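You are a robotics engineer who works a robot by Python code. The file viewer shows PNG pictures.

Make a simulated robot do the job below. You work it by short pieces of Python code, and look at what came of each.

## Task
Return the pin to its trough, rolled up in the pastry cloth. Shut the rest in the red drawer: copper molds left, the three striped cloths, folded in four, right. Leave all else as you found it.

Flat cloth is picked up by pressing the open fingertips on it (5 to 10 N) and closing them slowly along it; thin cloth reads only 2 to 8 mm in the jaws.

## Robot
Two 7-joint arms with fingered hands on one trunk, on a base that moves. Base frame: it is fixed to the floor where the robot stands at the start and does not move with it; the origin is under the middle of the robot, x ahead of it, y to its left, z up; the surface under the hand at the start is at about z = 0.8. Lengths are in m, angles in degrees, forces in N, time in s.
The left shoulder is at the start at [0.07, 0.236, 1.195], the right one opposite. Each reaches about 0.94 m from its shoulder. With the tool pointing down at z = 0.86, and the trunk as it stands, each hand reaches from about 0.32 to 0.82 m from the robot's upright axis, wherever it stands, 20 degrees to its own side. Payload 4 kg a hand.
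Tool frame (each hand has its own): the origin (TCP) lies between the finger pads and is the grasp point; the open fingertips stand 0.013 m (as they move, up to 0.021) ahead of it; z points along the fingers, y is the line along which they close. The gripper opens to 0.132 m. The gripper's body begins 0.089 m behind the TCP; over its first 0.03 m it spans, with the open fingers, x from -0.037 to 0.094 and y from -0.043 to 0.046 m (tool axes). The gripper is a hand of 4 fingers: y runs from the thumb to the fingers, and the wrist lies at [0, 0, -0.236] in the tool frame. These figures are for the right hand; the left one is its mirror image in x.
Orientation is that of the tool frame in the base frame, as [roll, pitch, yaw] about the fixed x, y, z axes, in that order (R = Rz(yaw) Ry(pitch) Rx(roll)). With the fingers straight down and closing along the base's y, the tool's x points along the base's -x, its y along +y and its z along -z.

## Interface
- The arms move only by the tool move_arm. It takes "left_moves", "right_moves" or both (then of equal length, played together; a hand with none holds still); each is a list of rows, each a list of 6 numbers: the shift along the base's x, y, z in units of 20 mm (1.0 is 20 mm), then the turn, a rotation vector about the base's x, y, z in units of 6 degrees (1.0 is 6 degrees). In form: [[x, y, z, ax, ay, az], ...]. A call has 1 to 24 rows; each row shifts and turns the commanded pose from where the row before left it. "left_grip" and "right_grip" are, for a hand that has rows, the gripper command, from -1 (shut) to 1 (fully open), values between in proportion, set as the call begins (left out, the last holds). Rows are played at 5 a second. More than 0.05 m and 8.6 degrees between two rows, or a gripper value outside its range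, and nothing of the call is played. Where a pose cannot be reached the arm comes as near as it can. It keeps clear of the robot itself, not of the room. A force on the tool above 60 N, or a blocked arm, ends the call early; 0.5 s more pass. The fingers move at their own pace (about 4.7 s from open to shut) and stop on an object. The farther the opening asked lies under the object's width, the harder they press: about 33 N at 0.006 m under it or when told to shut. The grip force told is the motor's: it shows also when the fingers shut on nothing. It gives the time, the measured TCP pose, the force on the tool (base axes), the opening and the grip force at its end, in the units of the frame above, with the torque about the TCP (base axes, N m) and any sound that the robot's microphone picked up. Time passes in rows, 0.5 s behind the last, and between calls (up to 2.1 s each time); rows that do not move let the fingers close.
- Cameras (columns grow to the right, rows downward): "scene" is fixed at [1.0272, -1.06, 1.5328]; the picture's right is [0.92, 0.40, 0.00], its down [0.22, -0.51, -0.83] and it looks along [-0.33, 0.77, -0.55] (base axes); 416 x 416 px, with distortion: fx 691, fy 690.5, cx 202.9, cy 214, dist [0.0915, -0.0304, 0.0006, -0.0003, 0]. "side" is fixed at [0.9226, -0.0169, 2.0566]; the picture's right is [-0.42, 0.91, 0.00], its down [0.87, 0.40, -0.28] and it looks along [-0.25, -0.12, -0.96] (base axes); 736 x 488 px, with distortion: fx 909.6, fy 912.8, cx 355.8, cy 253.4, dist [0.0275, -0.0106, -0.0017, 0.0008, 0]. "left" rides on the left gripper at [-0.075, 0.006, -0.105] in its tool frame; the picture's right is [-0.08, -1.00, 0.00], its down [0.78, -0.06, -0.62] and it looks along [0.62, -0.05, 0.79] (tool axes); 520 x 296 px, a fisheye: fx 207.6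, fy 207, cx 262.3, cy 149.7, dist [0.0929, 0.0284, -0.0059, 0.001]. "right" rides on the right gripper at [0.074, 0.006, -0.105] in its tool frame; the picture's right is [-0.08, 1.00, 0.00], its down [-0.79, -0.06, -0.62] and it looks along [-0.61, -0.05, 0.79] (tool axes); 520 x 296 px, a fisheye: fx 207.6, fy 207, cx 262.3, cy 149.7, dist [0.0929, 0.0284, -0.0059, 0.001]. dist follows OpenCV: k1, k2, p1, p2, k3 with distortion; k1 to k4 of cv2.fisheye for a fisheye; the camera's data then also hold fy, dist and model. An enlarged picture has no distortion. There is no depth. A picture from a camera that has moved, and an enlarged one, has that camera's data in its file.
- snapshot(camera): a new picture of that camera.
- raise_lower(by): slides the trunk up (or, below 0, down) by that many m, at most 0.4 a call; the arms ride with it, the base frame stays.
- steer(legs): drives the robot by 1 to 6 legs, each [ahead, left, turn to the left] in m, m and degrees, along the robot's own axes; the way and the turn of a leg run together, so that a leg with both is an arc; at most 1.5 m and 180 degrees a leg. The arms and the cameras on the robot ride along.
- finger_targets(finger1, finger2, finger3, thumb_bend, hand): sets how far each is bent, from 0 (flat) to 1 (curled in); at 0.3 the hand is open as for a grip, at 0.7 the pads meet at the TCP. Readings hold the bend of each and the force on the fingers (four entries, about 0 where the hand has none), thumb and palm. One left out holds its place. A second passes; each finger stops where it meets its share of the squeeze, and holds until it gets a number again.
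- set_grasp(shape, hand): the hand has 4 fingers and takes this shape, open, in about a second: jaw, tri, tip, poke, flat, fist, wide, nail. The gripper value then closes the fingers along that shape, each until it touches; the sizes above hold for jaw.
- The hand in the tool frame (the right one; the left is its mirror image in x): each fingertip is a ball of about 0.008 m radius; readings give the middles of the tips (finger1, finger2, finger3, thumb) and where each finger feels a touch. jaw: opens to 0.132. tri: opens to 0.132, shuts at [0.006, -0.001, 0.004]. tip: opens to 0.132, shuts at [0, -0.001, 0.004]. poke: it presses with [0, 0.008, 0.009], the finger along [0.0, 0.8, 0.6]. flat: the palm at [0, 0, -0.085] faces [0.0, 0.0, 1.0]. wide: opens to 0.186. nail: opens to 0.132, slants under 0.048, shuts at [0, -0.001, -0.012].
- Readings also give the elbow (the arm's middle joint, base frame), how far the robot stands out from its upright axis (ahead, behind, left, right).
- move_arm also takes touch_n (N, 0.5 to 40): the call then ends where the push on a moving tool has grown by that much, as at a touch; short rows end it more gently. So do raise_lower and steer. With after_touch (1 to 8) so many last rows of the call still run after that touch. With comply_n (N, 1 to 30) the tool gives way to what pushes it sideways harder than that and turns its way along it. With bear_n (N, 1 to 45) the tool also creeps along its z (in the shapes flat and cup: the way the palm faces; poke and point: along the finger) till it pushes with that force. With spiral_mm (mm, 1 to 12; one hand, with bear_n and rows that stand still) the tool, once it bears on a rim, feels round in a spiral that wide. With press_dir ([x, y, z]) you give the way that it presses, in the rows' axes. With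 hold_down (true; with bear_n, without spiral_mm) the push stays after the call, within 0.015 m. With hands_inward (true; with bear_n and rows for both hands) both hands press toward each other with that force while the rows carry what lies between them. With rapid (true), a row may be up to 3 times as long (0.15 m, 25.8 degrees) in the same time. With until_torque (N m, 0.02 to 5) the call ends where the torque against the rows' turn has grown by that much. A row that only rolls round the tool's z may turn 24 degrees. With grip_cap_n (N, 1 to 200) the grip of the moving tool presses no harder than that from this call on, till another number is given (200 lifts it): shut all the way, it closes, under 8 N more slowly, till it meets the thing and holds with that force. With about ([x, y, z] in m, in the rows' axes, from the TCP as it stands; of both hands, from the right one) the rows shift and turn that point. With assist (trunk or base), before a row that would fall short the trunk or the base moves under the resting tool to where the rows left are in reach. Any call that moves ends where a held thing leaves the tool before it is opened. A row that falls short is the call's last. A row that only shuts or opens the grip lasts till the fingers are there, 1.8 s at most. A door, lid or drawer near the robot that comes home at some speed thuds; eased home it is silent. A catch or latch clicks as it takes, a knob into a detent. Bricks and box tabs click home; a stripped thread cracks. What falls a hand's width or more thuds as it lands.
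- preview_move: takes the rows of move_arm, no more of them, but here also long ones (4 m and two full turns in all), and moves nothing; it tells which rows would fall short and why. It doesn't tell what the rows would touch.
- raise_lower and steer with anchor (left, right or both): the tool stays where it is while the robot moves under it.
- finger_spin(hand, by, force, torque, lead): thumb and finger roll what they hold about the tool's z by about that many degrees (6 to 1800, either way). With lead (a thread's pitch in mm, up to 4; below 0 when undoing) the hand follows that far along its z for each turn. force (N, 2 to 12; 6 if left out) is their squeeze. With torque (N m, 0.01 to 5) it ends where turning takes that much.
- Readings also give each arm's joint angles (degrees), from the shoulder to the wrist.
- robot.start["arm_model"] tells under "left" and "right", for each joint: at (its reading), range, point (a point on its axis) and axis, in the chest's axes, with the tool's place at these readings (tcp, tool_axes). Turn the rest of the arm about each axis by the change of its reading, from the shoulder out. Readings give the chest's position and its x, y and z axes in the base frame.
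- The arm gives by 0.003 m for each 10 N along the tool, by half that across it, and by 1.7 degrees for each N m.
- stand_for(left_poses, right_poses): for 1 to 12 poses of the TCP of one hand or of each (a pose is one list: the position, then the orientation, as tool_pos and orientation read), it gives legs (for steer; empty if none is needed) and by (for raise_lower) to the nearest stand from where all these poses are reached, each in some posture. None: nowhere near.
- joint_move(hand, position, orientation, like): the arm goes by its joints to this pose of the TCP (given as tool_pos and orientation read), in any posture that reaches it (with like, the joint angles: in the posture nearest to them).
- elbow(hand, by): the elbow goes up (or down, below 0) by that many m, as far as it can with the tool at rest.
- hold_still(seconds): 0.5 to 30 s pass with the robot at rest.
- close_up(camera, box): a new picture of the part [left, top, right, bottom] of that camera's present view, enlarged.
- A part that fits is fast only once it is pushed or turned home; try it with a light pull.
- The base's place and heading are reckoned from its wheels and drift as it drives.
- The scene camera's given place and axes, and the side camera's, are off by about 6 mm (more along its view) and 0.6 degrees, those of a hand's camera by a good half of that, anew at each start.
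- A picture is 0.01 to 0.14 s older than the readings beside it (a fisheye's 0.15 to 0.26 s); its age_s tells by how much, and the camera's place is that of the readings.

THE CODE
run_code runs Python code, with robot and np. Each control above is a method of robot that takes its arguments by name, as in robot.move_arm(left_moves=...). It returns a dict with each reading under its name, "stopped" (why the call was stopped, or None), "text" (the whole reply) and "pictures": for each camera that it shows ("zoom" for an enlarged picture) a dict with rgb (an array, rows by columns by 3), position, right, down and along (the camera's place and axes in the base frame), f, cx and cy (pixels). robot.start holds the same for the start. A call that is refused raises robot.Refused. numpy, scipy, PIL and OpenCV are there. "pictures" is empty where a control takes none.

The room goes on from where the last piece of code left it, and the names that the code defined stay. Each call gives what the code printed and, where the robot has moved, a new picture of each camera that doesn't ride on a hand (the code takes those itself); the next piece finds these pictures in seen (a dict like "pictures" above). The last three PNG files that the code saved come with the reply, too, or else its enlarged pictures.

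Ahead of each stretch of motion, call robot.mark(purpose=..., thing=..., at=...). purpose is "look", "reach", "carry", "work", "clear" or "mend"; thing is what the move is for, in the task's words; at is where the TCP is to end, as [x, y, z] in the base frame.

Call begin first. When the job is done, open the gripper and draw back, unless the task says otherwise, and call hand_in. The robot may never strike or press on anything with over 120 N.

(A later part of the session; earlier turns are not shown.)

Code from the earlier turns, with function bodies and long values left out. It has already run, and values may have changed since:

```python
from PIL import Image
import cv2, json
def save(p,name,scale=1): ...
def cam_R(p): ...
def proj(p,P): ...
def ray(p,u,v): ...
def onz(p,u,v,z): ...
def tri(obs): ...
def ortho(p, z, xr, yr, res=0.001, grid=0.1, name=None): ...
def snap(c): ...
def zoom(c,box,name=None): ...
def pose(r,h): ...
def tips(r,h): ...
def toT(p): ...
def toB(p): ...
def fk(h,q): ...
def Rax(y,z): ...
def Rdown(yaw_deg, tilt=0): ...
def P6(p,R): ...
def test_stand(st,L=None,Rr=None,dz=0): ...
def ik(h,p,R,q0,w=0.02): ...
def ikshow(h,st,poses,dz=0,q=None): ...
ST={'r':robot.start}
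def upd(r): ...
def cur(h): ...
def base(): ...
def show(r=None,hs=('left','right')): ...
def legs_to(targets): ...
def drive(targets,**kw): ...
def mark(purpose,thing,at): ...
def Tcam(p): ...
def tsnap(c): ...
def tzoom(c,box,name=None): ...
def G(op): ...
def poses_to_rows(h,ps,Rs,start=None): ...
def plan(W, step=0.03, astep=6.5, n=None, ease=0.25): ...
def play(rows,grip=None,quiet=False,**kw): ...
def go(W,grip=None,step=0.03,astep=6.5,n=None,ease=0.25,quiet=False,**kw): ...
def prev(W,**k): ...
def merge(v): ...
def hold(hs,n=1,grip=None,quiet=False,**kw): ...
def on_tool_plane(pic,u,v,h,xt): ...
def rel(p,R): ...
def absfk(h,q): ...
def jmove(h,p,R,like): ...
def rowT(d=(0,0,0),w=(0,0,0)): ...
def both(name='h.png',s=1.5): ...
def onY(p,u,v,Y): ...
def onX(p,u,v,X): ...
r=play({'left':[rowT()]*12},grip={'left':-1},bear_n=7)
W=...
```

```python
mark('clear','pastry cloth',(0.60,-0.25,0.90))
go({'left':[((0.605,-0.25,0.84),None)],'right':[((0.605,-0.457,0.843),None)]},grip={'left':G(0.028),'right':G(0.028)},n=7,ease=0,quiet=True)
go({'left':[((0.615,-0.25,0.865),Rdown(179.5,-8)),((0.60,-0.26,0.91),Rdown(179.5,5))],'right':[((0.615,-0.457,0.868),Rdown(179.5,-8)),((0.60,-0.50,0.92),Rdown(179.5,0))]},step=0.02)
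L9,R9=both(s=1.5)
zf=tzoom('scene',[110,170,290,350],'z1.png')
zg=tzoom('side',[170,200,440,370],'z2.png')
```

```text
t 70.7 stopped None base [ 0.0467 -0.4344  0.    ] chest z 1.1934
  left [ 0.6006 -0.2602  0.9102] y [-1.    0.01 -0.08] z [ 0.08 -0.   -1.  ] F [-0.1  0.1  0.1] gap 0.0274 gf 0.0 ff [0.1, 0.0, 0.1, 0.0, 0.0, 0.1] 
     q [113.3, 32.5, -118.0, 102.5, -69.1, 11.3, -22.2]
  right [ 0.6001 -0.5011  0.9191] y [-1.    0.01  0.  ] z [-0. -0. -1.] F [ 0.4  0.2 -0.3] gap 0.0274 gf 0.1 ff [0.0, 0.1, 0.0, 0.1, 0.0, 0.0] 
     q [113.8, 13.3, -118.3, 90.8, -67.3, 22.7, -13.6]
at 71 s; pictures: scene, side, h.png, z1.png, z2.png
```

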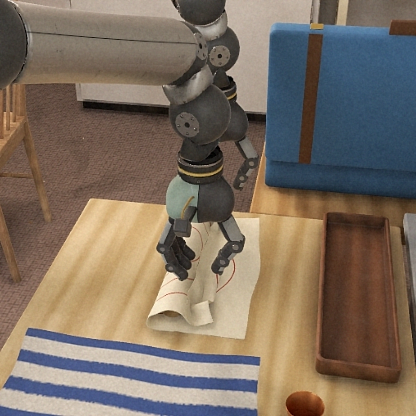

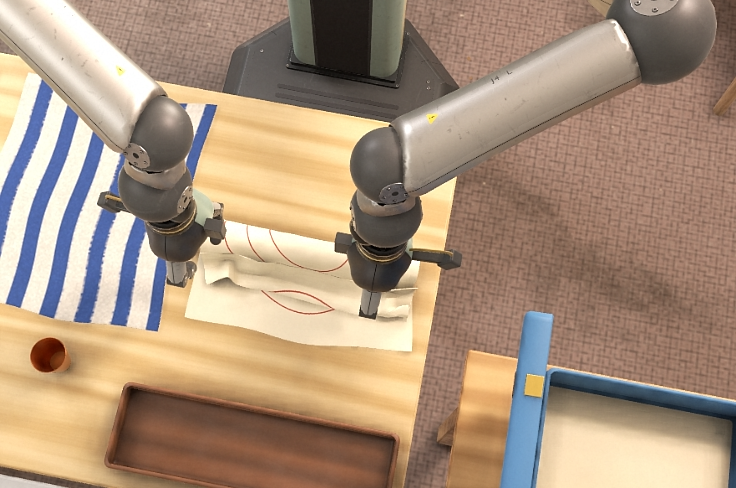

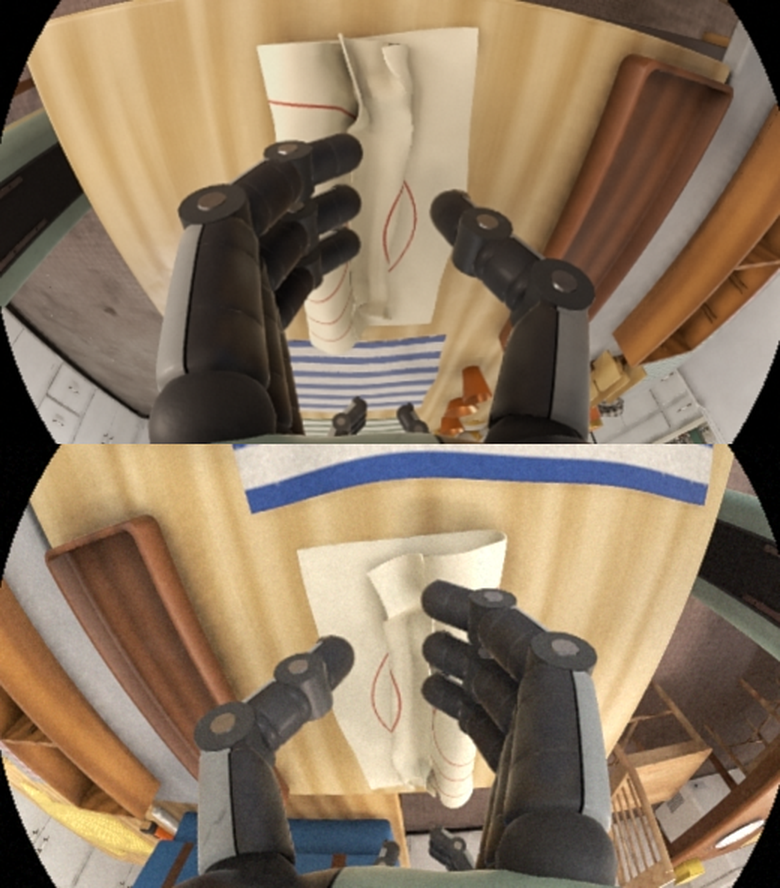

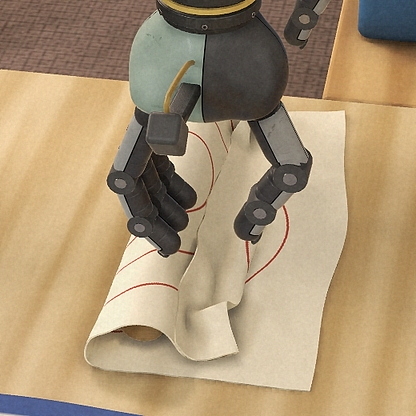

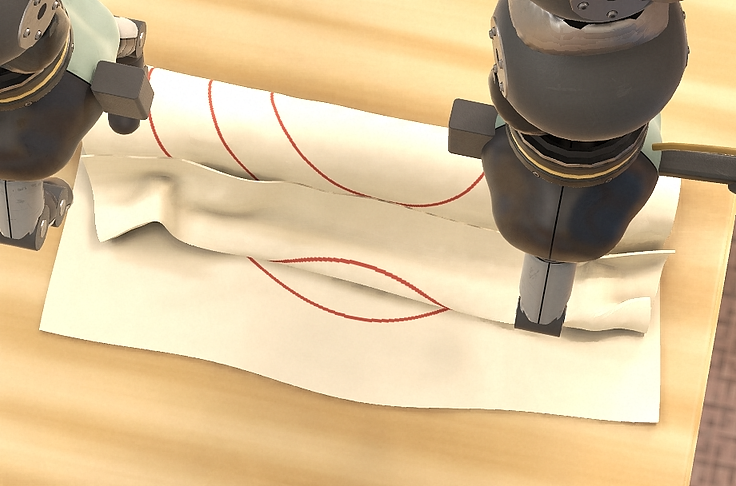

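```python
mark('reach','pin in pastry cloth',(0.545,-0.357,0.885))
r=upd(robot.set_grasp(shape='flat',hand='left'))
print(r['left_fingertips'],r['left_bend'],r['left_finger_gap'])
Rf=Rdown(180,82)
q=ST['r']['left_joint angles']; b=base()
q=ikshow('left',b,[((0.58,-0.3,0.92),Rdown(180,25)),((0.56,-0.33,0.92),Rdown(180,45)),((0.55,-0.35,0.92),Rdown(180,65)),((0.545,-0.357,0.89),Rf),((0.70,-0.357,0.88),Rf),((0.79,-0.357,0.88),Rf)],0,q)
prev({'left':[((0.55,-0.35,0.92),Rdown(180,70)),((0.545,-0.357,0.89),Rf),((0.79,-0.357,0.88),Rf)]})
zf=tzoom('scene',[170,90,290,210],'z1.png')
ortho(tsnap('side'),0.815,(0.45,0.85),(-0.6,-0.15),0.0006,grid=0.05,name='o2.png');
```

```text
[[-0.023, 0.0113, 0.0139], [-0.0003, 0.0308, 0.0164], [0.0229, 0.0111, 0.0138], [-0.0005, 0.0218, 0.0017]] [0.64, 0.52, 0.64, 0.19] 0.1262
[ 0.58 -0.3   0.92] [ 114.   31. -117.  121.  -67.  -14.   -3.] 0.0 0.0 elbow [0.36 0.39 0.11]
[ 0.56 -0.33  0.92] [ 112.   18. -121.  133.  -76.  -41.   26.] 0.0 0.0 elbow [0.39 0.32 0.11]
[ 0.55 -0.35  0.92] [ 120.  -23. -144.  133.  -84.  -49.   78.] 9.3 2.5 elbow [0.35 0.08 0.13]
[ 0.545 -0.357  0.89 ] [ 115.  -23. -147.  125.  -84.  -52.   74.] 53.1 15.6 elbow [0.36 0.09 0.11]
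[ 0.7   -0.357  0.88 ] [  91.    1. -137.   96.  -84.  -84.   41.] 0.0 0.0 elbow [ 0.41  0.22 -0.02]
[ 0.79  -0.357  0.88 ] [  97.    5. -147.   88.  -13.  -73.  -21.] 0.1 0.0 elbow [0.41 0.25 0.02]
24 rows: left hand would fall short: row 11, 12, 13, 14 (row 11: the arm would meet the robot's body; short by 0.004 m and 3.0 degrees; another posture of the arm reaches the last pose; with assist the robot looks for a place from which the rows are in reach)
left fingertips at the last pose, as now bent (base frame): [[0.858, -0.139, 0.866], [0.863, -0.161, 0.846], [0.869, -0.184, 0.866], [0.85, -0.164, 0.858]]
at 72 s; pictures: scene, side, z1.png, o2.png
```

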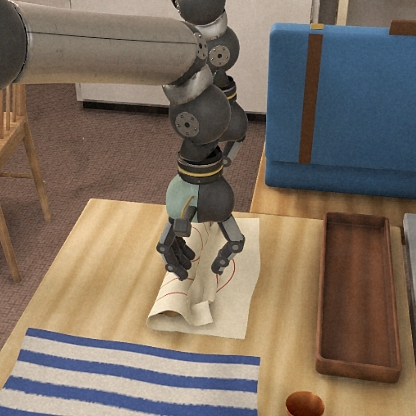

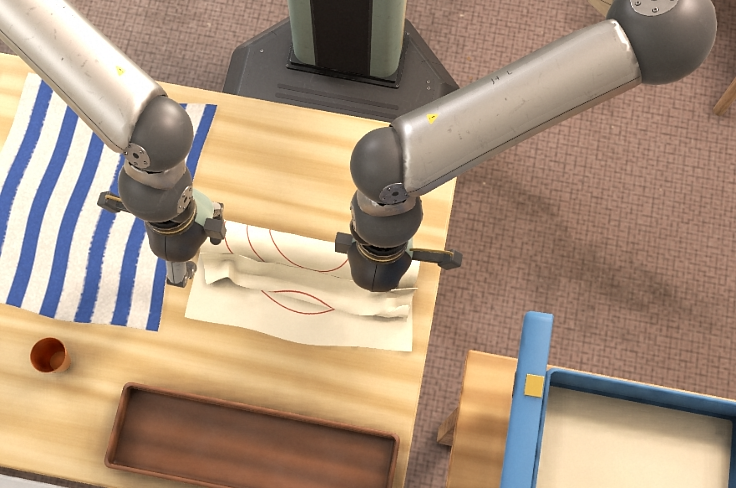

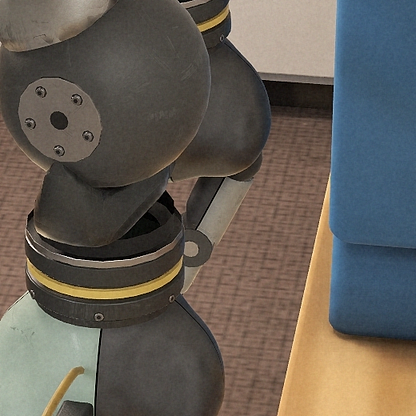

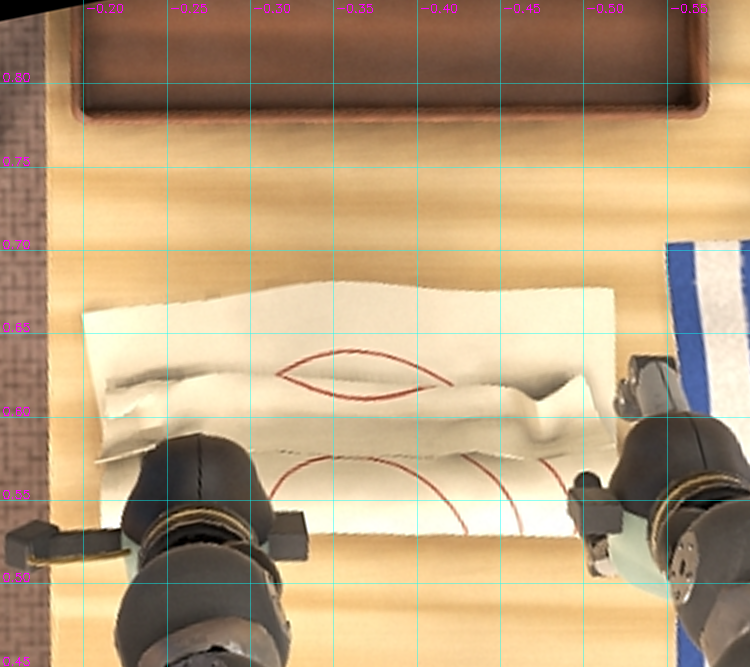

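```python
L9,R9=both(s=1.5)
za=tzoom('right',[235,215,325,296],'z1.png')
print(r['text'])
```

```text
time: 71.6
left_tool_pos: [0.6437, -0.1141, 0.9107]
left_orientation: [-175.3, -0.2, -77.3]
left_contact_force: [0.1, -0.4, 0.2]
left_moment: [0.07, 0.03, 0.0]
left_finger_gap: 0.1262
left_gripper_force: 0.1
left_shape: flat
left_bend: [0.64, 0.52, 0.64, 0.19]
left_finger forces: [0.0, 0.0, 0.1, 0.0, 0.0, 0.0]
left_fingertips: [[-0.023, 0.0113, 0.0139], [-0.0003, 0.0308, 0.0164], [0.0229, 0.0111, 0.0138], [-0.0005, 0.0218, 0.0017]]
left_joint angles: [113.4, 32.5, -118.0, 102.6, -69.1, 11.3, -22.2]
left_elbow: [0.4029, 0.055, 1.3019]
right_tool_pos: [0.6993, -0.3483, 0.9198]
right_orientation: [179.8, -0.2, -77.0]
right_contact_force: [0.3, 0.4, 0.0]
right_moment: [-0.07, 0.05, 0.01]
right_finger_gap: 0.0274
right_gripper_force: 0.1
right_shape: jaw
right_bend: [0.61, 0.61, 0.62, 0.62]
right_finger forces: [0.1, 0.0, 0.0, 0.0, 0.0, 0.0]
right_fingertips: [[0.0231, 0.0213, 0.0054], [0.0002, 0.0218, 0.0066], [-0.0234, 0.0224, 0.0053], [-0.0004, -0.0239, 0.0032]]
right_joint angles: [113.8, 13.3, -118.3, 90.7, -67.3, 22.7, -13.6]
right_elbow: [0.5922, -0.606, 1.3188]
trunk travel left (down, up): [-0.674, 0.266]
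robot x, y, heading: [0.1461, -0.4118, 13.4]
stands out: [0.63, 0.29, 0.48, 0.36]
chest position: [0.1494, -0.4131, 1.1934]
chest axes: [[0.9736, 0.2283, -0.0041], [-0.2283, 0.9736, -0.0005], [0.0039, 0.0014, 1.0]]
at 72 s; pictures: h.png, z1.png
```

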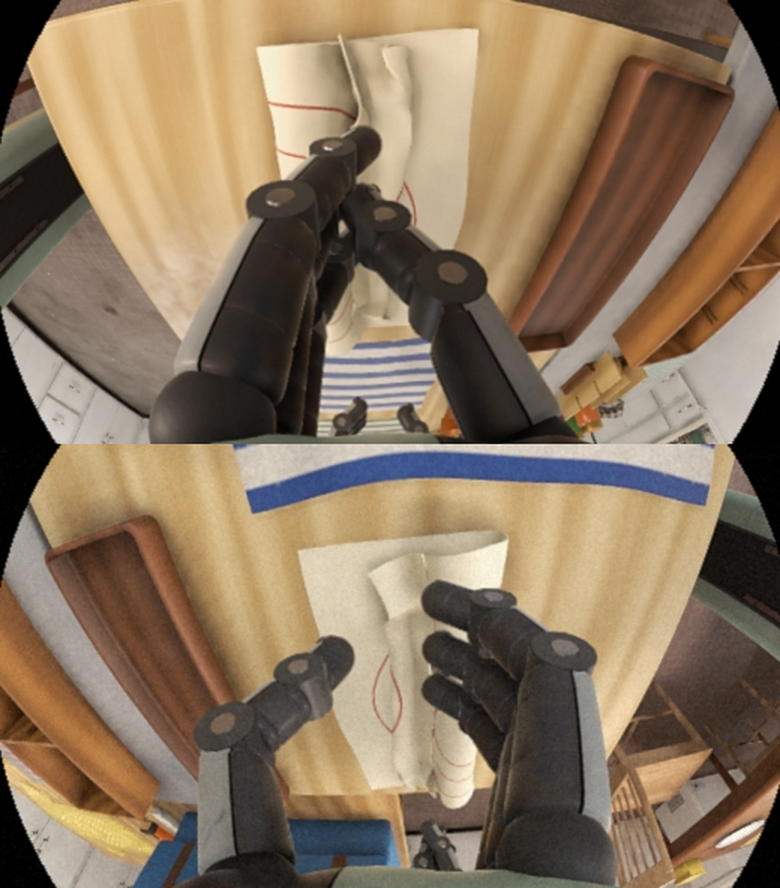

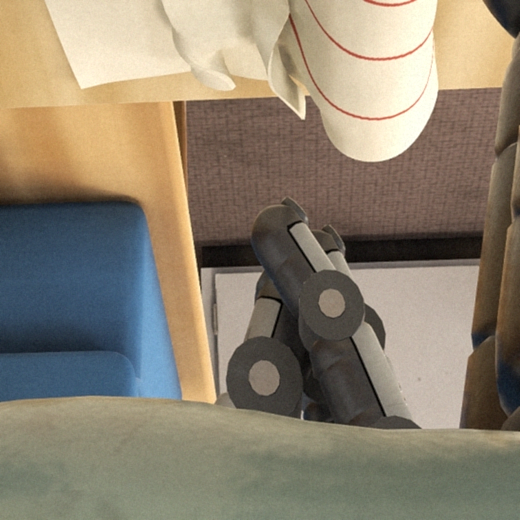

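```python
zr=tzoom('right',[200,60,420,200],'z1.png')
for nm,uv in [('PIP',(552/1.5,(648-444)/1.5)),('DIP',(492/1.5,(597-444)/1.5))]:
    for xt in (0.031,0.033): print(nm,on_tool_plane(R9,*uv,'right',xt))
print('tip',on_tool_plane(R9,441/1.5,(600-444)/1.5,'right',0.023))
for nm,uv in [('tPIP',(226/1.5,(723-444)/1.5)),('tDIP',(299/1.5,(668-444)/1.5))]:
    print(nm,on_tool_plane(R9,*uv,'right',0.01))
# bundle silhouette from the right camera
for uv in [(437,95),(385,161),(325,125)]:
    print([onY(za,*uv,Y) for Y in (-0.21,-0.28)])
a=ortho(L9,0.825,(0.48,0.72),(-0.45,-0.15),0.0005,grid=0.02)
b=ortho(R9,0.825,(0.48,0.72),(-0.56,-0.26),0.0005,grid=0.02)
Image.fromarray(np.hstack([a,b])).save('o.png')
```

```text
PIP [ 0.031   0.0413 -0.0442]
PIP [ 0.033   0.0396 -0.0469]
DIP [ 0.031   0.0335 -0.0146]
DIP [ 0.033   0.0322 -0.0187]
tip [0.023  0.0191 0.0013]
tPIP [ 0.01   -0.0519 -0.0442]
tDIP [ 0.01   -0.0337 -0.0182]
[array([ 0.5211, -0.21  ,  0.8214]), array([ 0.5351, -0.28  ,  0.8603])]
[array([ 0.5441, -0.21  ,  0.8447]), array([ 0.5536, -0.28  ,  0.8791])]
[array([ 0.5631, -0.21  ,  0.8308]), array([ 0.569 , -0.28  ,  0.8679])]
at 72 s; pictures: z1.png, o.png
```

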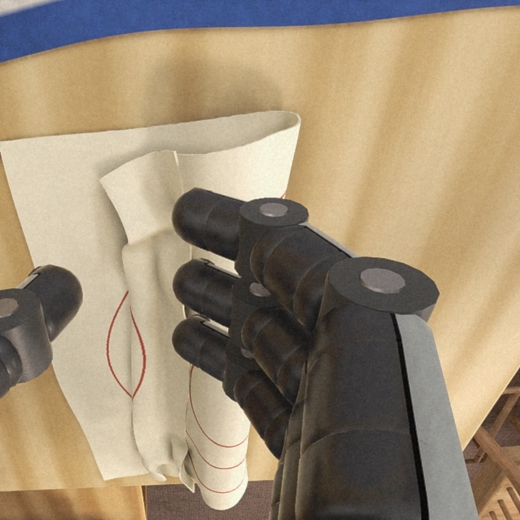

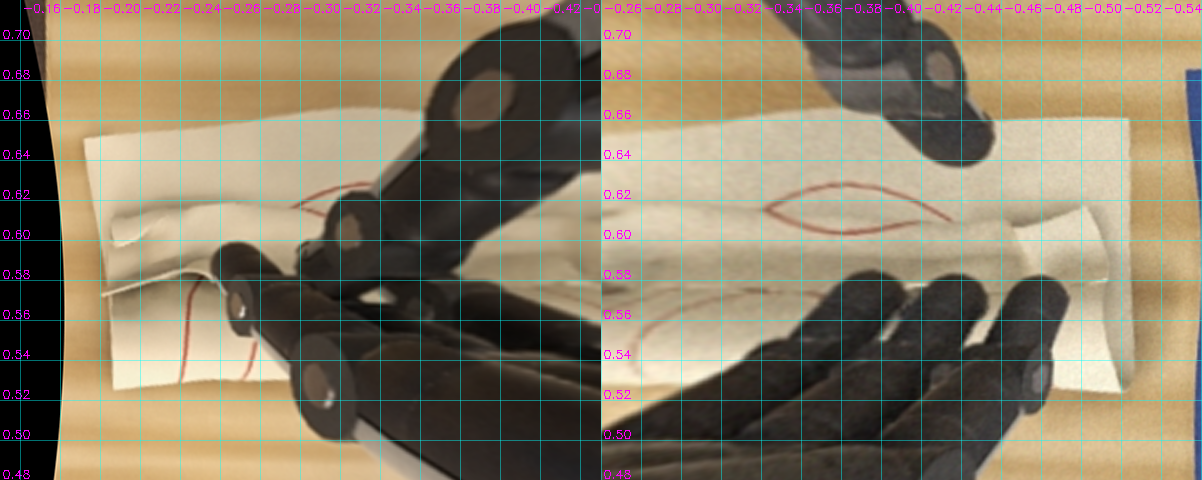

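```python
def stroke(Xc,zc,R,tilt,dist,Y,psi0=18,n=14,rise=0.0):
    Rt=Rdown(180,tilt)
    cs=[(Rt.apply([0,y,z])[[0,2]],r) for (y,z),r in [((0.0215,0.0055),0.009),((0.035,-0.013),0.0095),((0.043,-0.042),0.011)]]
    prof=[]
    for psi in np.radians(np.arange(psi0,-45,-0.1)):
        nn=np.array([np.sin(psi),-np.cos(psi)]); c,r=max(cs,key=lambda a:a[0]@nn+a[1]); prof.append(np.r_[c+r*nn,psi])
    prof=np.array(prof); arc=np.r_[0,np.cumsum(np.linalg.norm(np.diff(prof[:,:2],axis=0),axis=1))]
    d=arc+R*(prof[0,2]-prof[:,2]); out=[]
    for dd in np.linspace(0,dist,n+1):
        cx,cz,psi=[np.interp(dd,d,prof[:,k]) for k in range(3)]
        out.append(np.array([Xc+dd-cx-R*np.sin(psi),Y,zc+rise*dd/dist-cz+R*np.cos(psi)]))
    return np.array(out),Rt,np.degrees(psi)
P1,Rt,ps=stroke(0.555,0.821,0.0245,62,0.072,-0.357,rise=0.003); print(P1,ps)
P2,_,_=stroke(0.627,0.824,0.027,62,0.07,-0.357); print(P2[[0,-1]])
prev({'left':[(P1[0]+[0.01,0.02,0.04],Rdown(180,50)),(P1[0],Rt),(P1[-1],Rt),(P2[0]+[0,0,0.02],Rt),(P2[-1],Rt)],
      'right':[((0.55,-0.65,0.93),None)]+[(None,None)]*4})
```

```text
[[ 0.5499 -0.357   0.8744]
 [ 0.56   -0.357   0.8758]
 [ 0.5702 -0.357   0.8769]
 [ 0.5805 -0.357   0.878 ]
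 [ 0.5907 -0.357   0.879 ]
 [ 0.6009 -0.357   0.8801]
 [ 0.6111 -0.357   0.881 ]
 [ 0.6214 -0.357   0.8812]
 [ 0.6316 -0.357   0.8807]
 [ 0.6419 -0.357   0.8801]
 [ 0.6521 -0.357   0.8794]
 [ 0.6623 -0.357   0.8787]
 [ 0.6725 -0.357   0.8781]
 [ 0.6827 -0.357   0.8774]
 [ 0.6929 -0.357   0.8767]] -14.051269498924608
[[ 0.6211 -0.357   0.8798]
 [ 0.7602 -0.357   0.8798]]
24 rows: left hand would fall short: row 10, 11 (row 10: the arm would meet the robot's body; short by 0.004 m and 1.0 degrees; another posture of the arm reaches the last pose; with assist the robot looks for a place from which the rows are in reach)
left fingertips at the last pose, as now bent (base frame): [[0.824, -0.147, 0.863], [0.822, -0.171, 0.844], [0.835, -0.191, 0.863], [0.815, -0.173, 0.86]]
right fingertips at the last pose, as now bent (base frame): [[0.67, -0.532, 0.925], [0.665, -0.509, 0.924], [0.659, -0.487, 0.925], [0.709, -0.499, 0.926]]
at 72 s; pictures: scene, side
```

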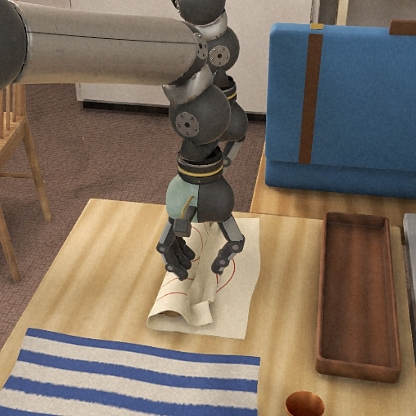

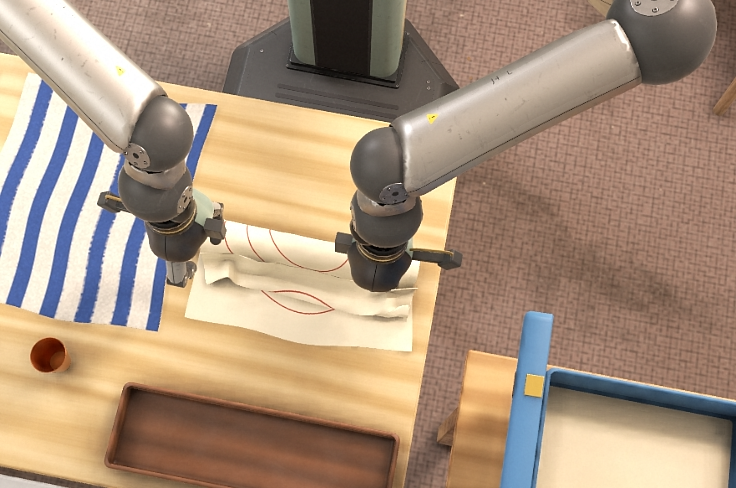

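```python
P1,Rt,ps=stroke(0.555,0.821,0.0245,54,0.072,-0.357,psi0=15,rise=0.003); print(P1[[0,7,-1]],ps)
W={'left':[(P1[0]+[0.015,0.025,0.04],Rdown(180,42)),(P1[0]+[0,0,0.008],Rt)],'right':[((0.56,-0.62,0.93),None),((0.53,-0.67,0.93),None)]}
rows=plan(W,n=20)
t=robot.preview_move(left_moves=rows['left'],right_moves=rows['right'])['text']; print(t)
if 'every row' in t:
    upd(robot.set_grasp(shape='jaw',hand='left'))
    play(rows,grip={'left':G(0.0274)})
    print(ST['r']['left_fingertips'])
    zf=tzoom('scene',[110,170,290,350],'z1.png')
    L9,R9=both(s=1.5)
```

```text
[[ 0.5545 -0.357   0.874 ]
 [ 0.6264 -0.357   0.8769]
 [ 0.6968 -0.357   0.868 ]] -17.799038854355622
every row is in reach
left fingertips at the last pose, as now bent (base frame): [[0.622, -0.195, 0.864], [0.617, -0.22, 0.847], [0.633, -0.24, 0.864], [0.612, -0.221, 0.863]]
right fingertips at the last pose, as now bent (base frame): [[0.655, -0.556, 0.925], [0.65, -0.533, 0.924], [0.645, -0.511, 0.925], [0.695, -0.523, 0.926]]
t 77.8 stopped None base [ 0.0467 -0.4344  0.    ] chest z 1.1944
  left [ 0.5544 -0.3572  0.8815] y [-0.59 -0.   -0.81] z [ 0.81  0.   -0.59] F [ 0.6 -0.2 -0.1] gap 0.027 gf 0.0 ff [0.1, 0.0, 0.0, 0.0, 0.0, 0.1] 
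     q [111.9, -8.2, -136.9, 130.5, -82.6, -50.0, 59.6]
  right [ 0.5307 -0.6702  0.9294] y [-1.    0.01  0.  ] z [-0.  0. -1.] F [ 0.3  0.  -0.3] gap 0.0274 gf 0.0 ff [0.0, 0.0, 0.1, 0.0, 0.1, 0.1] 
     q [122.3, 41.5, -124.4, 114.7, -69.6, 16.6, -20.9]
[[-0.0235, 0.022, 0.0061], [0.0002, 0.0225, 0.0049], [0.0233, 0.0209, 0.0047], [-0.0002, -0.0232, 0.0033]]
at 78 s; pictures: scene, side, z1.png, h.png
```

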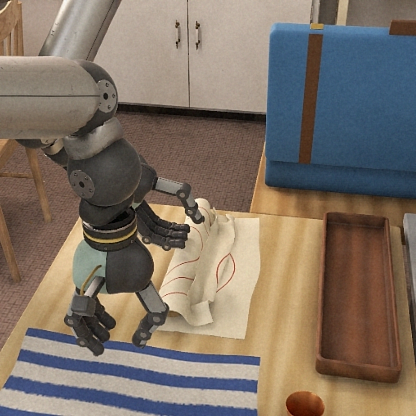

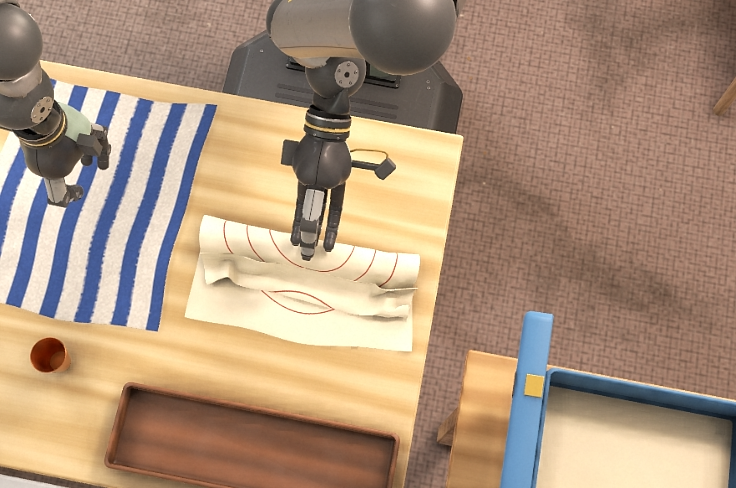

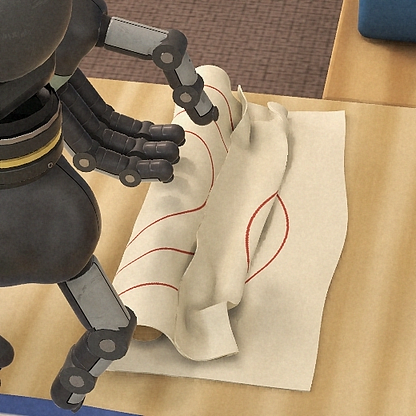

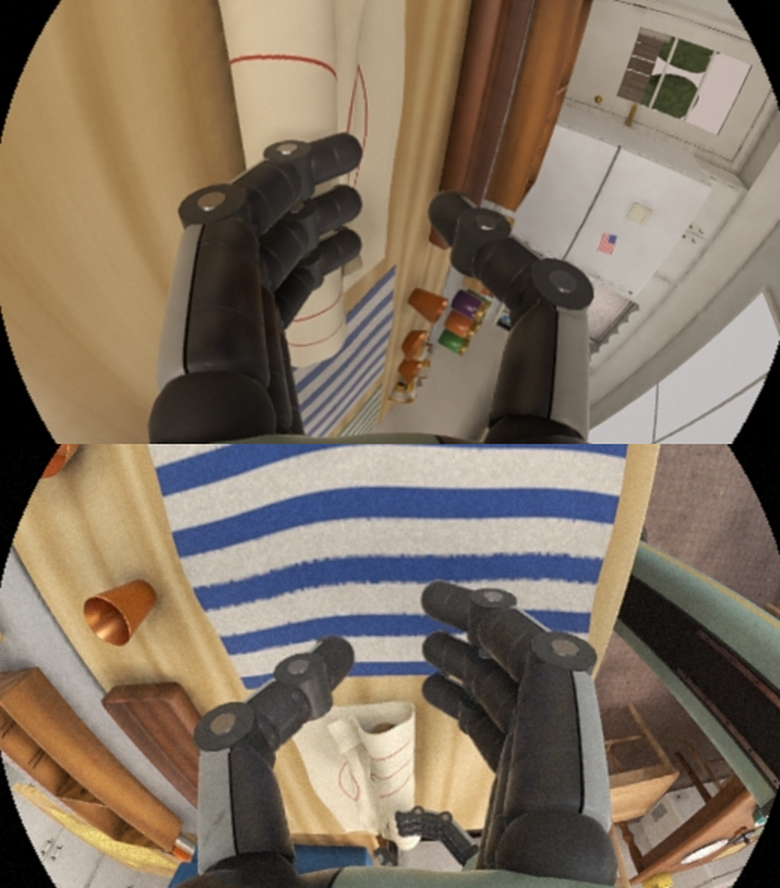

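```python
mark('work','pin in pastry cloth',P1[-1])
go({'left':[(P1[0]-[0,0,0.004],Rt)]},step=0.004,touch_n=3,ease=0)
za=tzoom('right',[190,150,330,290],'z1.png')
```

```text
t 78.8 stopped None base [ 0.0467 -0.4344  0.    ] chest z 1.1937
  left [ 0.5545 -0.3578  0.8703] y [-0.59 -0.   -0.81] z [ 0.81  0.   -0.59] F [ 0.2 -0.6  0. ] gap 0.027 gf 0.1 ff [0.0, 0.1, 0.0, 0.1, 0.1, 0.0] 
     q [112.4, -11.6, -140.0, 129.6, -79.3, -50.0, 60.9]
at 79 s; pictures: scene, side, z1.png
```

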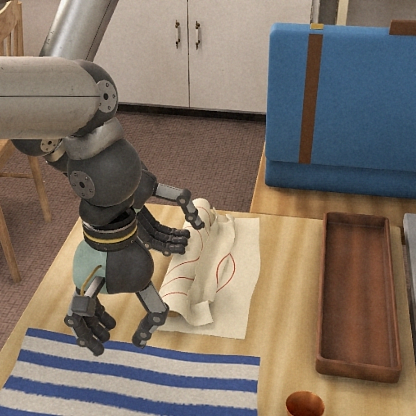

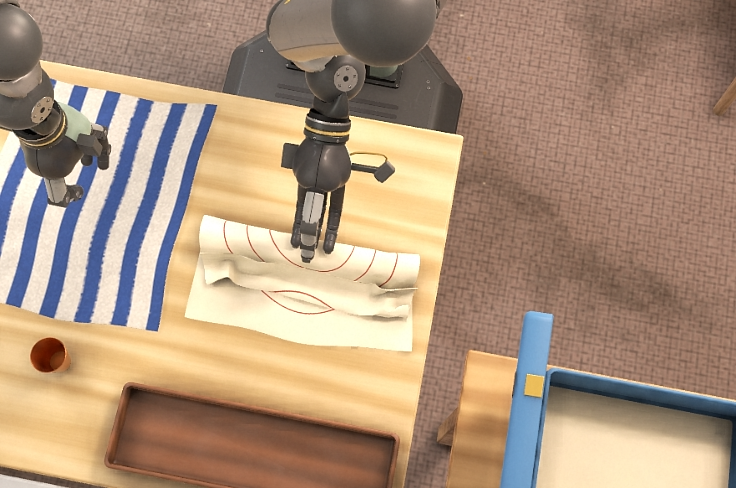

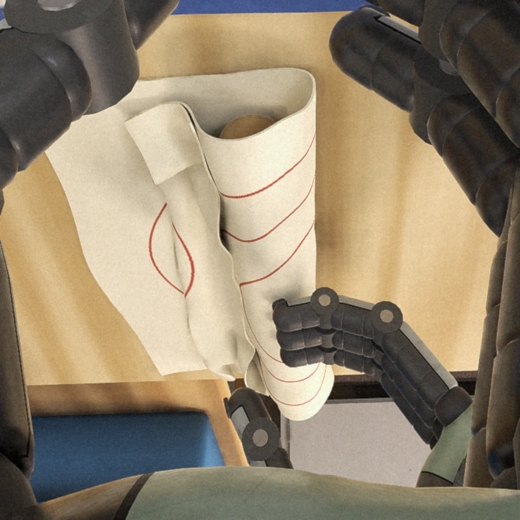

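```python
print(onz(za,251,140,0.821),onY(za,251,140,-0.497), onY(za,219,137,-0.497))
T=toT(tips(ST['r'],'left')); print(T,proj(za,T))
im=za['rgb'].copy()
for Xc,col in ((0.555,(0,255,0)),(0.565,(0,0,255))):
  for Y in (-0.38,-0.495):
    a=np.linspace(0,2*np.pi,60); R_=0.0235 if Y>-0.4 else 0.0165
    for u,v in proj(za,np.c_[Xc+R_*np.cos(a),np.full(60,Y),0.821+R_*np.sin(a)]): cv2.circle(im,(int(u),int(v)),1,col,-1)
Image.fromarray(im).resize((1040,1040)).save('z1.png')
```

```text
[ 0.5546 -0.4927  0.821 ] [ 0.5541 -0.497   0.8246] [ 0.5697 -0.497   0.8217]
[[ 0.5464 -0.3344  0.8489]
 [ 0.5452 -0.3581  0.8492]
 [ 0.5461 -0.3812  0.8507]
 [ 0.5708 -0.3576  0.8871]] [[290.1785 348.4355]
 [289.6152 329.9928]
 [285.4509 312.7437]
 [243.822  404.0934]]
at 79 s; pictures: z1.png
```

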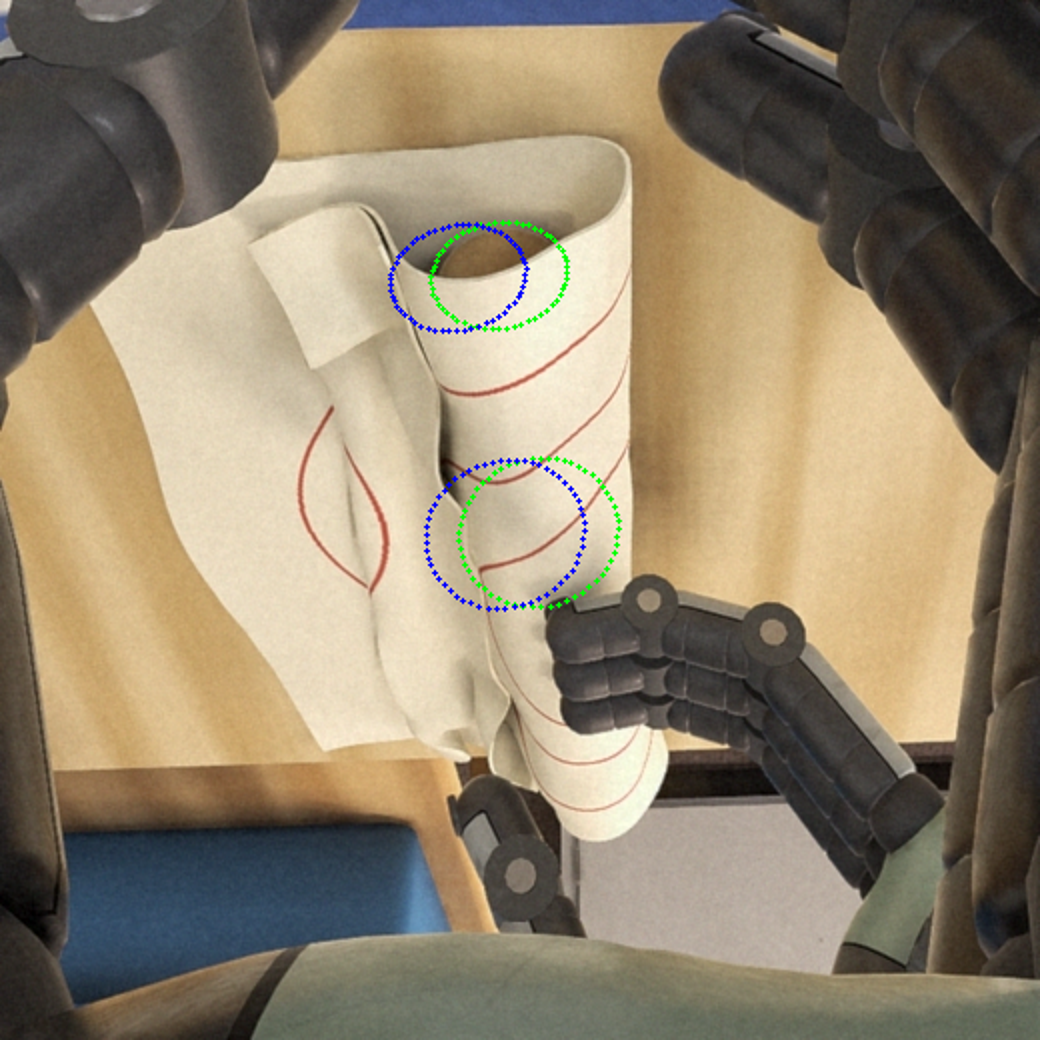

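```python
r=play({'left':[rowT()]*4},bear_n=5,press_dir=[0,0,-1])
if r['left_contact_force'][2]>2:
    rw=[rowT(d) for d in np.diff(P1,axis=0)]
    r=play({'left':rw},bear_n=5,press_dir=[0,0,-1])
za=tzoom('right',[150,150,290,290],'z1.png')
zg=tzoom('side',[170,220,440,390],'z2.png')
```

```text
t 80.1 stopped None base [ 0.0467 -0.4344  0.    ] chest z 1.1938
  left [ 0.5545 -0.3573  0.8681] y [-0.59 -0.   -0.81] z [ 0.81  0.   -0.59] F [-0.4 -0.4  4.3] gap 0.027 gf 0.0 ff [0.0, 0.0, 0.0, 0.0, 0.0, 0.1] 
     q [112.0, -11.7, -140.3, 129.2, -79.4, -50.3, 61.0]
t 83.6 stopped None base [ 0.0467 -0.4344  0.    ] chest z 1.1937
  left [ 0.6964 -0.357   0.8665] y [-0.59 -0.   -0.81] z [ 0.81  0.   -0.59] F [-0.1 -0.4  0.8] gap 0.027 gf 0.0 ff [0.1, 0.0, 0.0, 0.0, 0.0, 0.0] 
     q [113.7, 2.6, -144.6, 108.3, -42.9, -44.9, 11.7]
at 84 s; pictures: scene, side, z1.png, z2.png
```

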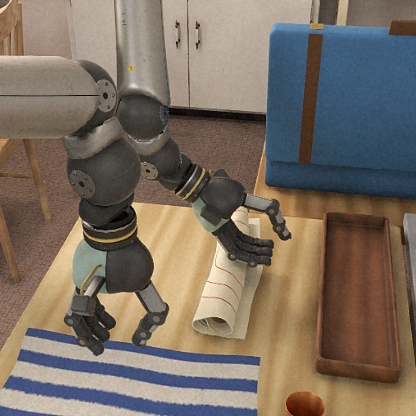

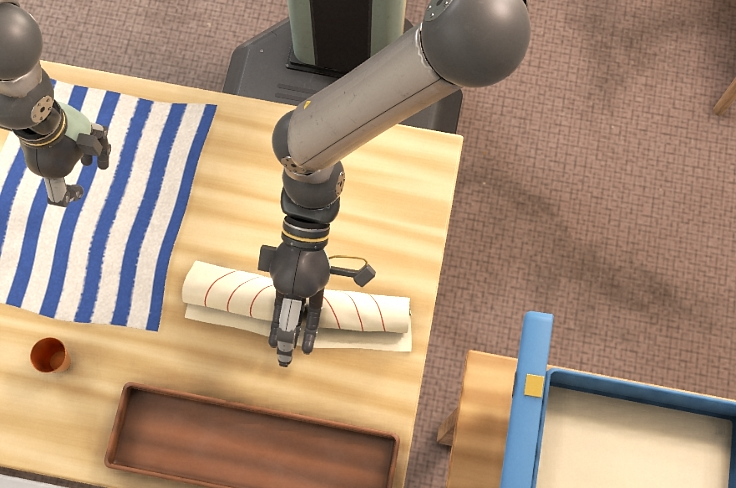

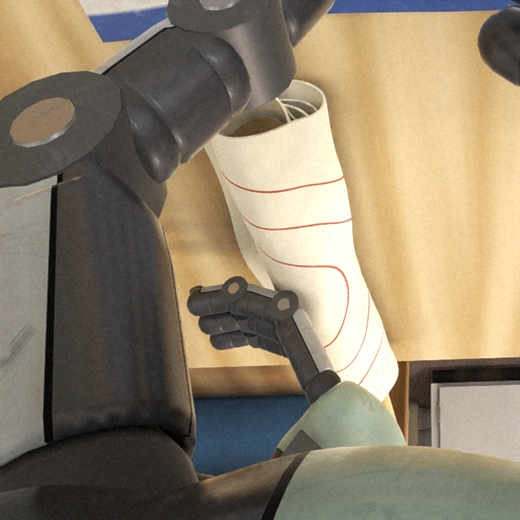

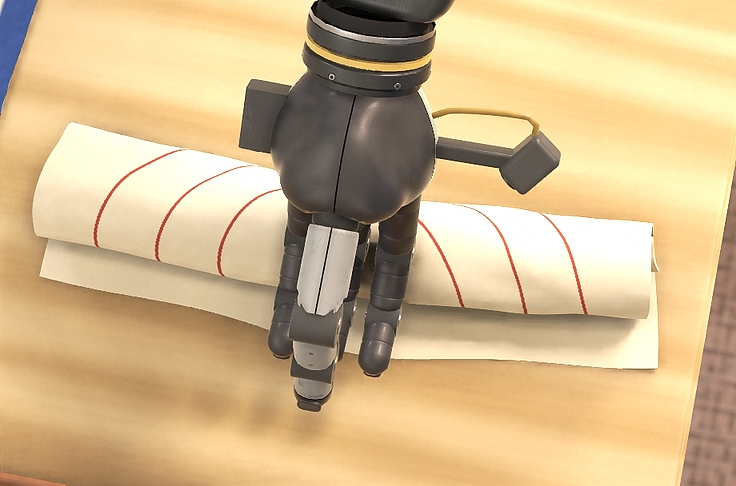

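```python
ortho(zg,0.825,(0.55,0.75),(-0.56,-0.16),0.0004,grid=0.02,name='o2.png');
print(onz(za,258,135,0.823),onY(za,258,135,-0.497))
```

```text
[ 0.6274 -0.4994  0.823 ] [ 0.6284 -0.497   0.8209]
at 84 s; pictures: o2.png
```

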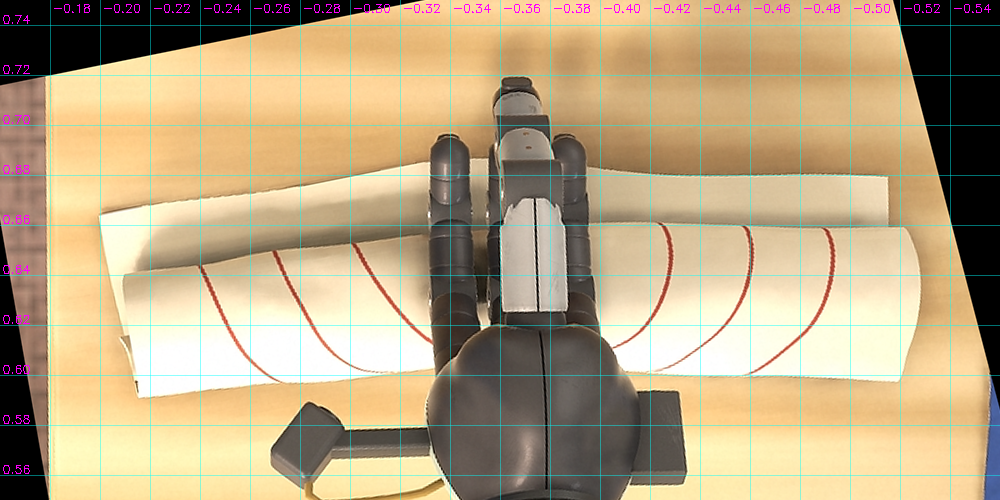

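```python
P2,Rt,ps=stroke(0.626,0.823,0.026,54,0.072,-0.362,psi0=12)
go({'left':[((0.69,-0.358,0.889),Rt),((0.645,-0.361,0.893),Rt),(P2[0]-[0,0,0.002],Rt)]},step=0.018,quiet=True)
r=play({'left':[rowT()]*4},bear_n=5,press_dir=[0,0,-1])
if r['left_contact_force'][2]>2:
    rw=[rowT(d) for d in np.diff(P2,axis=0)]
    r=play({'left':rw},bear_n=5,press_dir=[0,0,-1])
za=tzoom('scene',[180,190,330,340],'z1.png')
zg=tzoom('side',[150,260,420,430],'z2.png')
```

```text
t 87.2 stopped None base [ 0.0467 -0.4344  0.    ] chest z 1.1947
  left [ 0.6274 -0.3623  0.8705] y [-0.59 -0.   -0.81] z [ 0.81 -0.   -0.59] F [ 0.5 -0.1  2.2] gap 0.0262 gf 0.0 ff [0.0, 0.0, 0.0, 0.1, 0.0, 0.0] 
     q [104.6, 10.0, -129.3, 118.1, -68.2, -55.6, 21.6]
t 90.5 stopped None base [ 0.0467 -0.4344  0.    ] chest z 1.1946
  left [ 0.7692 -0.3625  0.8651] y [-0.59 -0.   -0.81] z [ 0.81  0.   -0.59] F [0.7 0.  2. ] gap 0.0274 gf 0.1 ff [0.0, 0.0, 0.0, 0.1, 0.0, 0.0] 
     q [104.0, 11.7, -133.8, 93.2, -38.4, -41.8, -12.2]
at 91 s; pictures: scene, side, z1.png, z2.png
```

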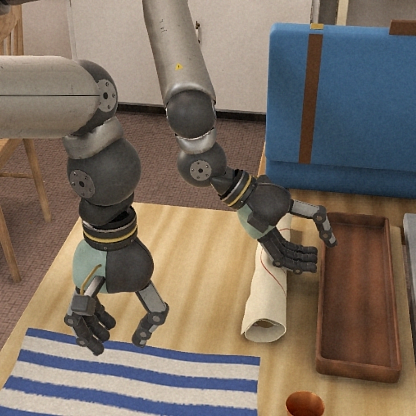

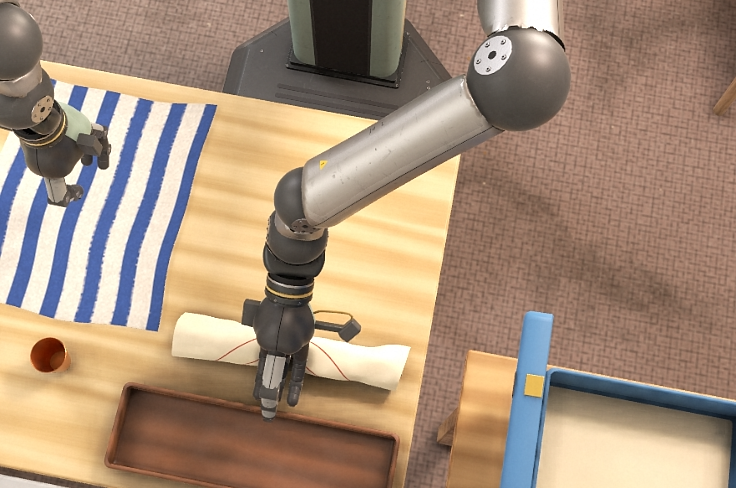

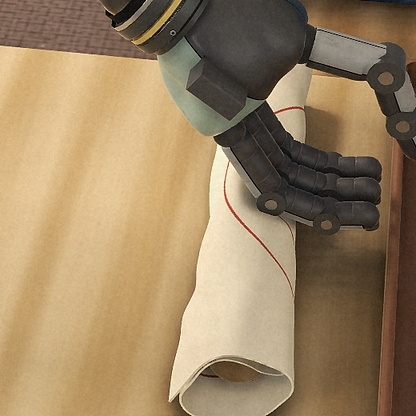

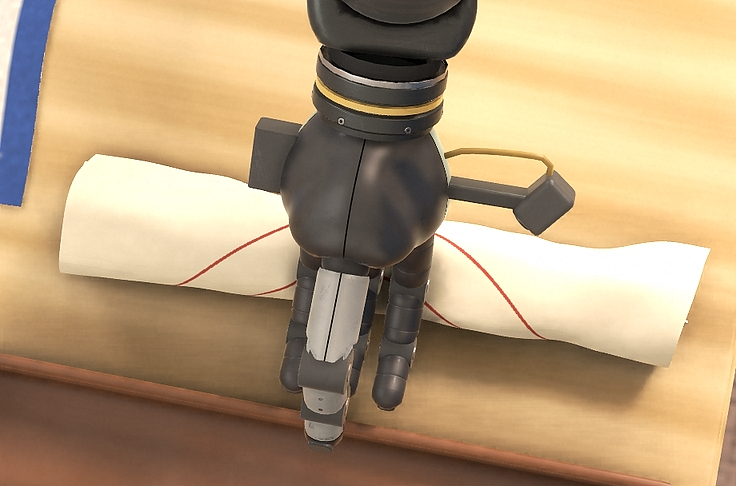

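```python
mark('reach','pin in pastry cloth',(0.70,-0.362,0.83))
W={'left':[((0.765,-0.362,0.888),Rdown(180,50)),((0.735,-0.362,0.90),Rdown(180,28)),((0.70,-0.362,0.885),Rdown(181,3))]}
prev({'left':W['left']+[((0.70,-0.362,0.828),None)]})
go(W,grip={'left':G(0.072)})
L10=tsnap('left'); save(L10,'left.png',2)
a=ortho(L10,0.825,(0.6,0.92),(-0.58,-0.16),0.0005,grid=0.02,name='o.png')
ortho(tsnap('side'),0.825,(0.6,0.92),(-0.58,-0.16),0.0005,grid=0.02,name='o2.png');
```

```text
12 rows: every row is in reach
left fingertips at the last pose, as now bent (base frame): [[0.739, -0.172, 0.821], [0.746, -0.194, 0.821], [0.75, -0.216, 0.821], [0.788, -0.183, 0.825]]
t 93.8 stopped None base [ 0.0467 -0.4344  0.    ] chest z 1.1948
  left [ 0.7009 -0.3613  0.8838] y [-1.   -0.02 -0.06] z [ 0.06 -0.01 -1.  ] F [-0.3 -0.2  0.1] gap 0.0718 gf 0.1 ff [0.0, 0.0, 0.0, 0.0, 0.0, 0.1] 
     q [105.0, 7.4, -120.9, 65.6, -66.9, 22.3, -29.0]
at 94 s; pictures: scene, side, left.png, o.png, o2.png
```

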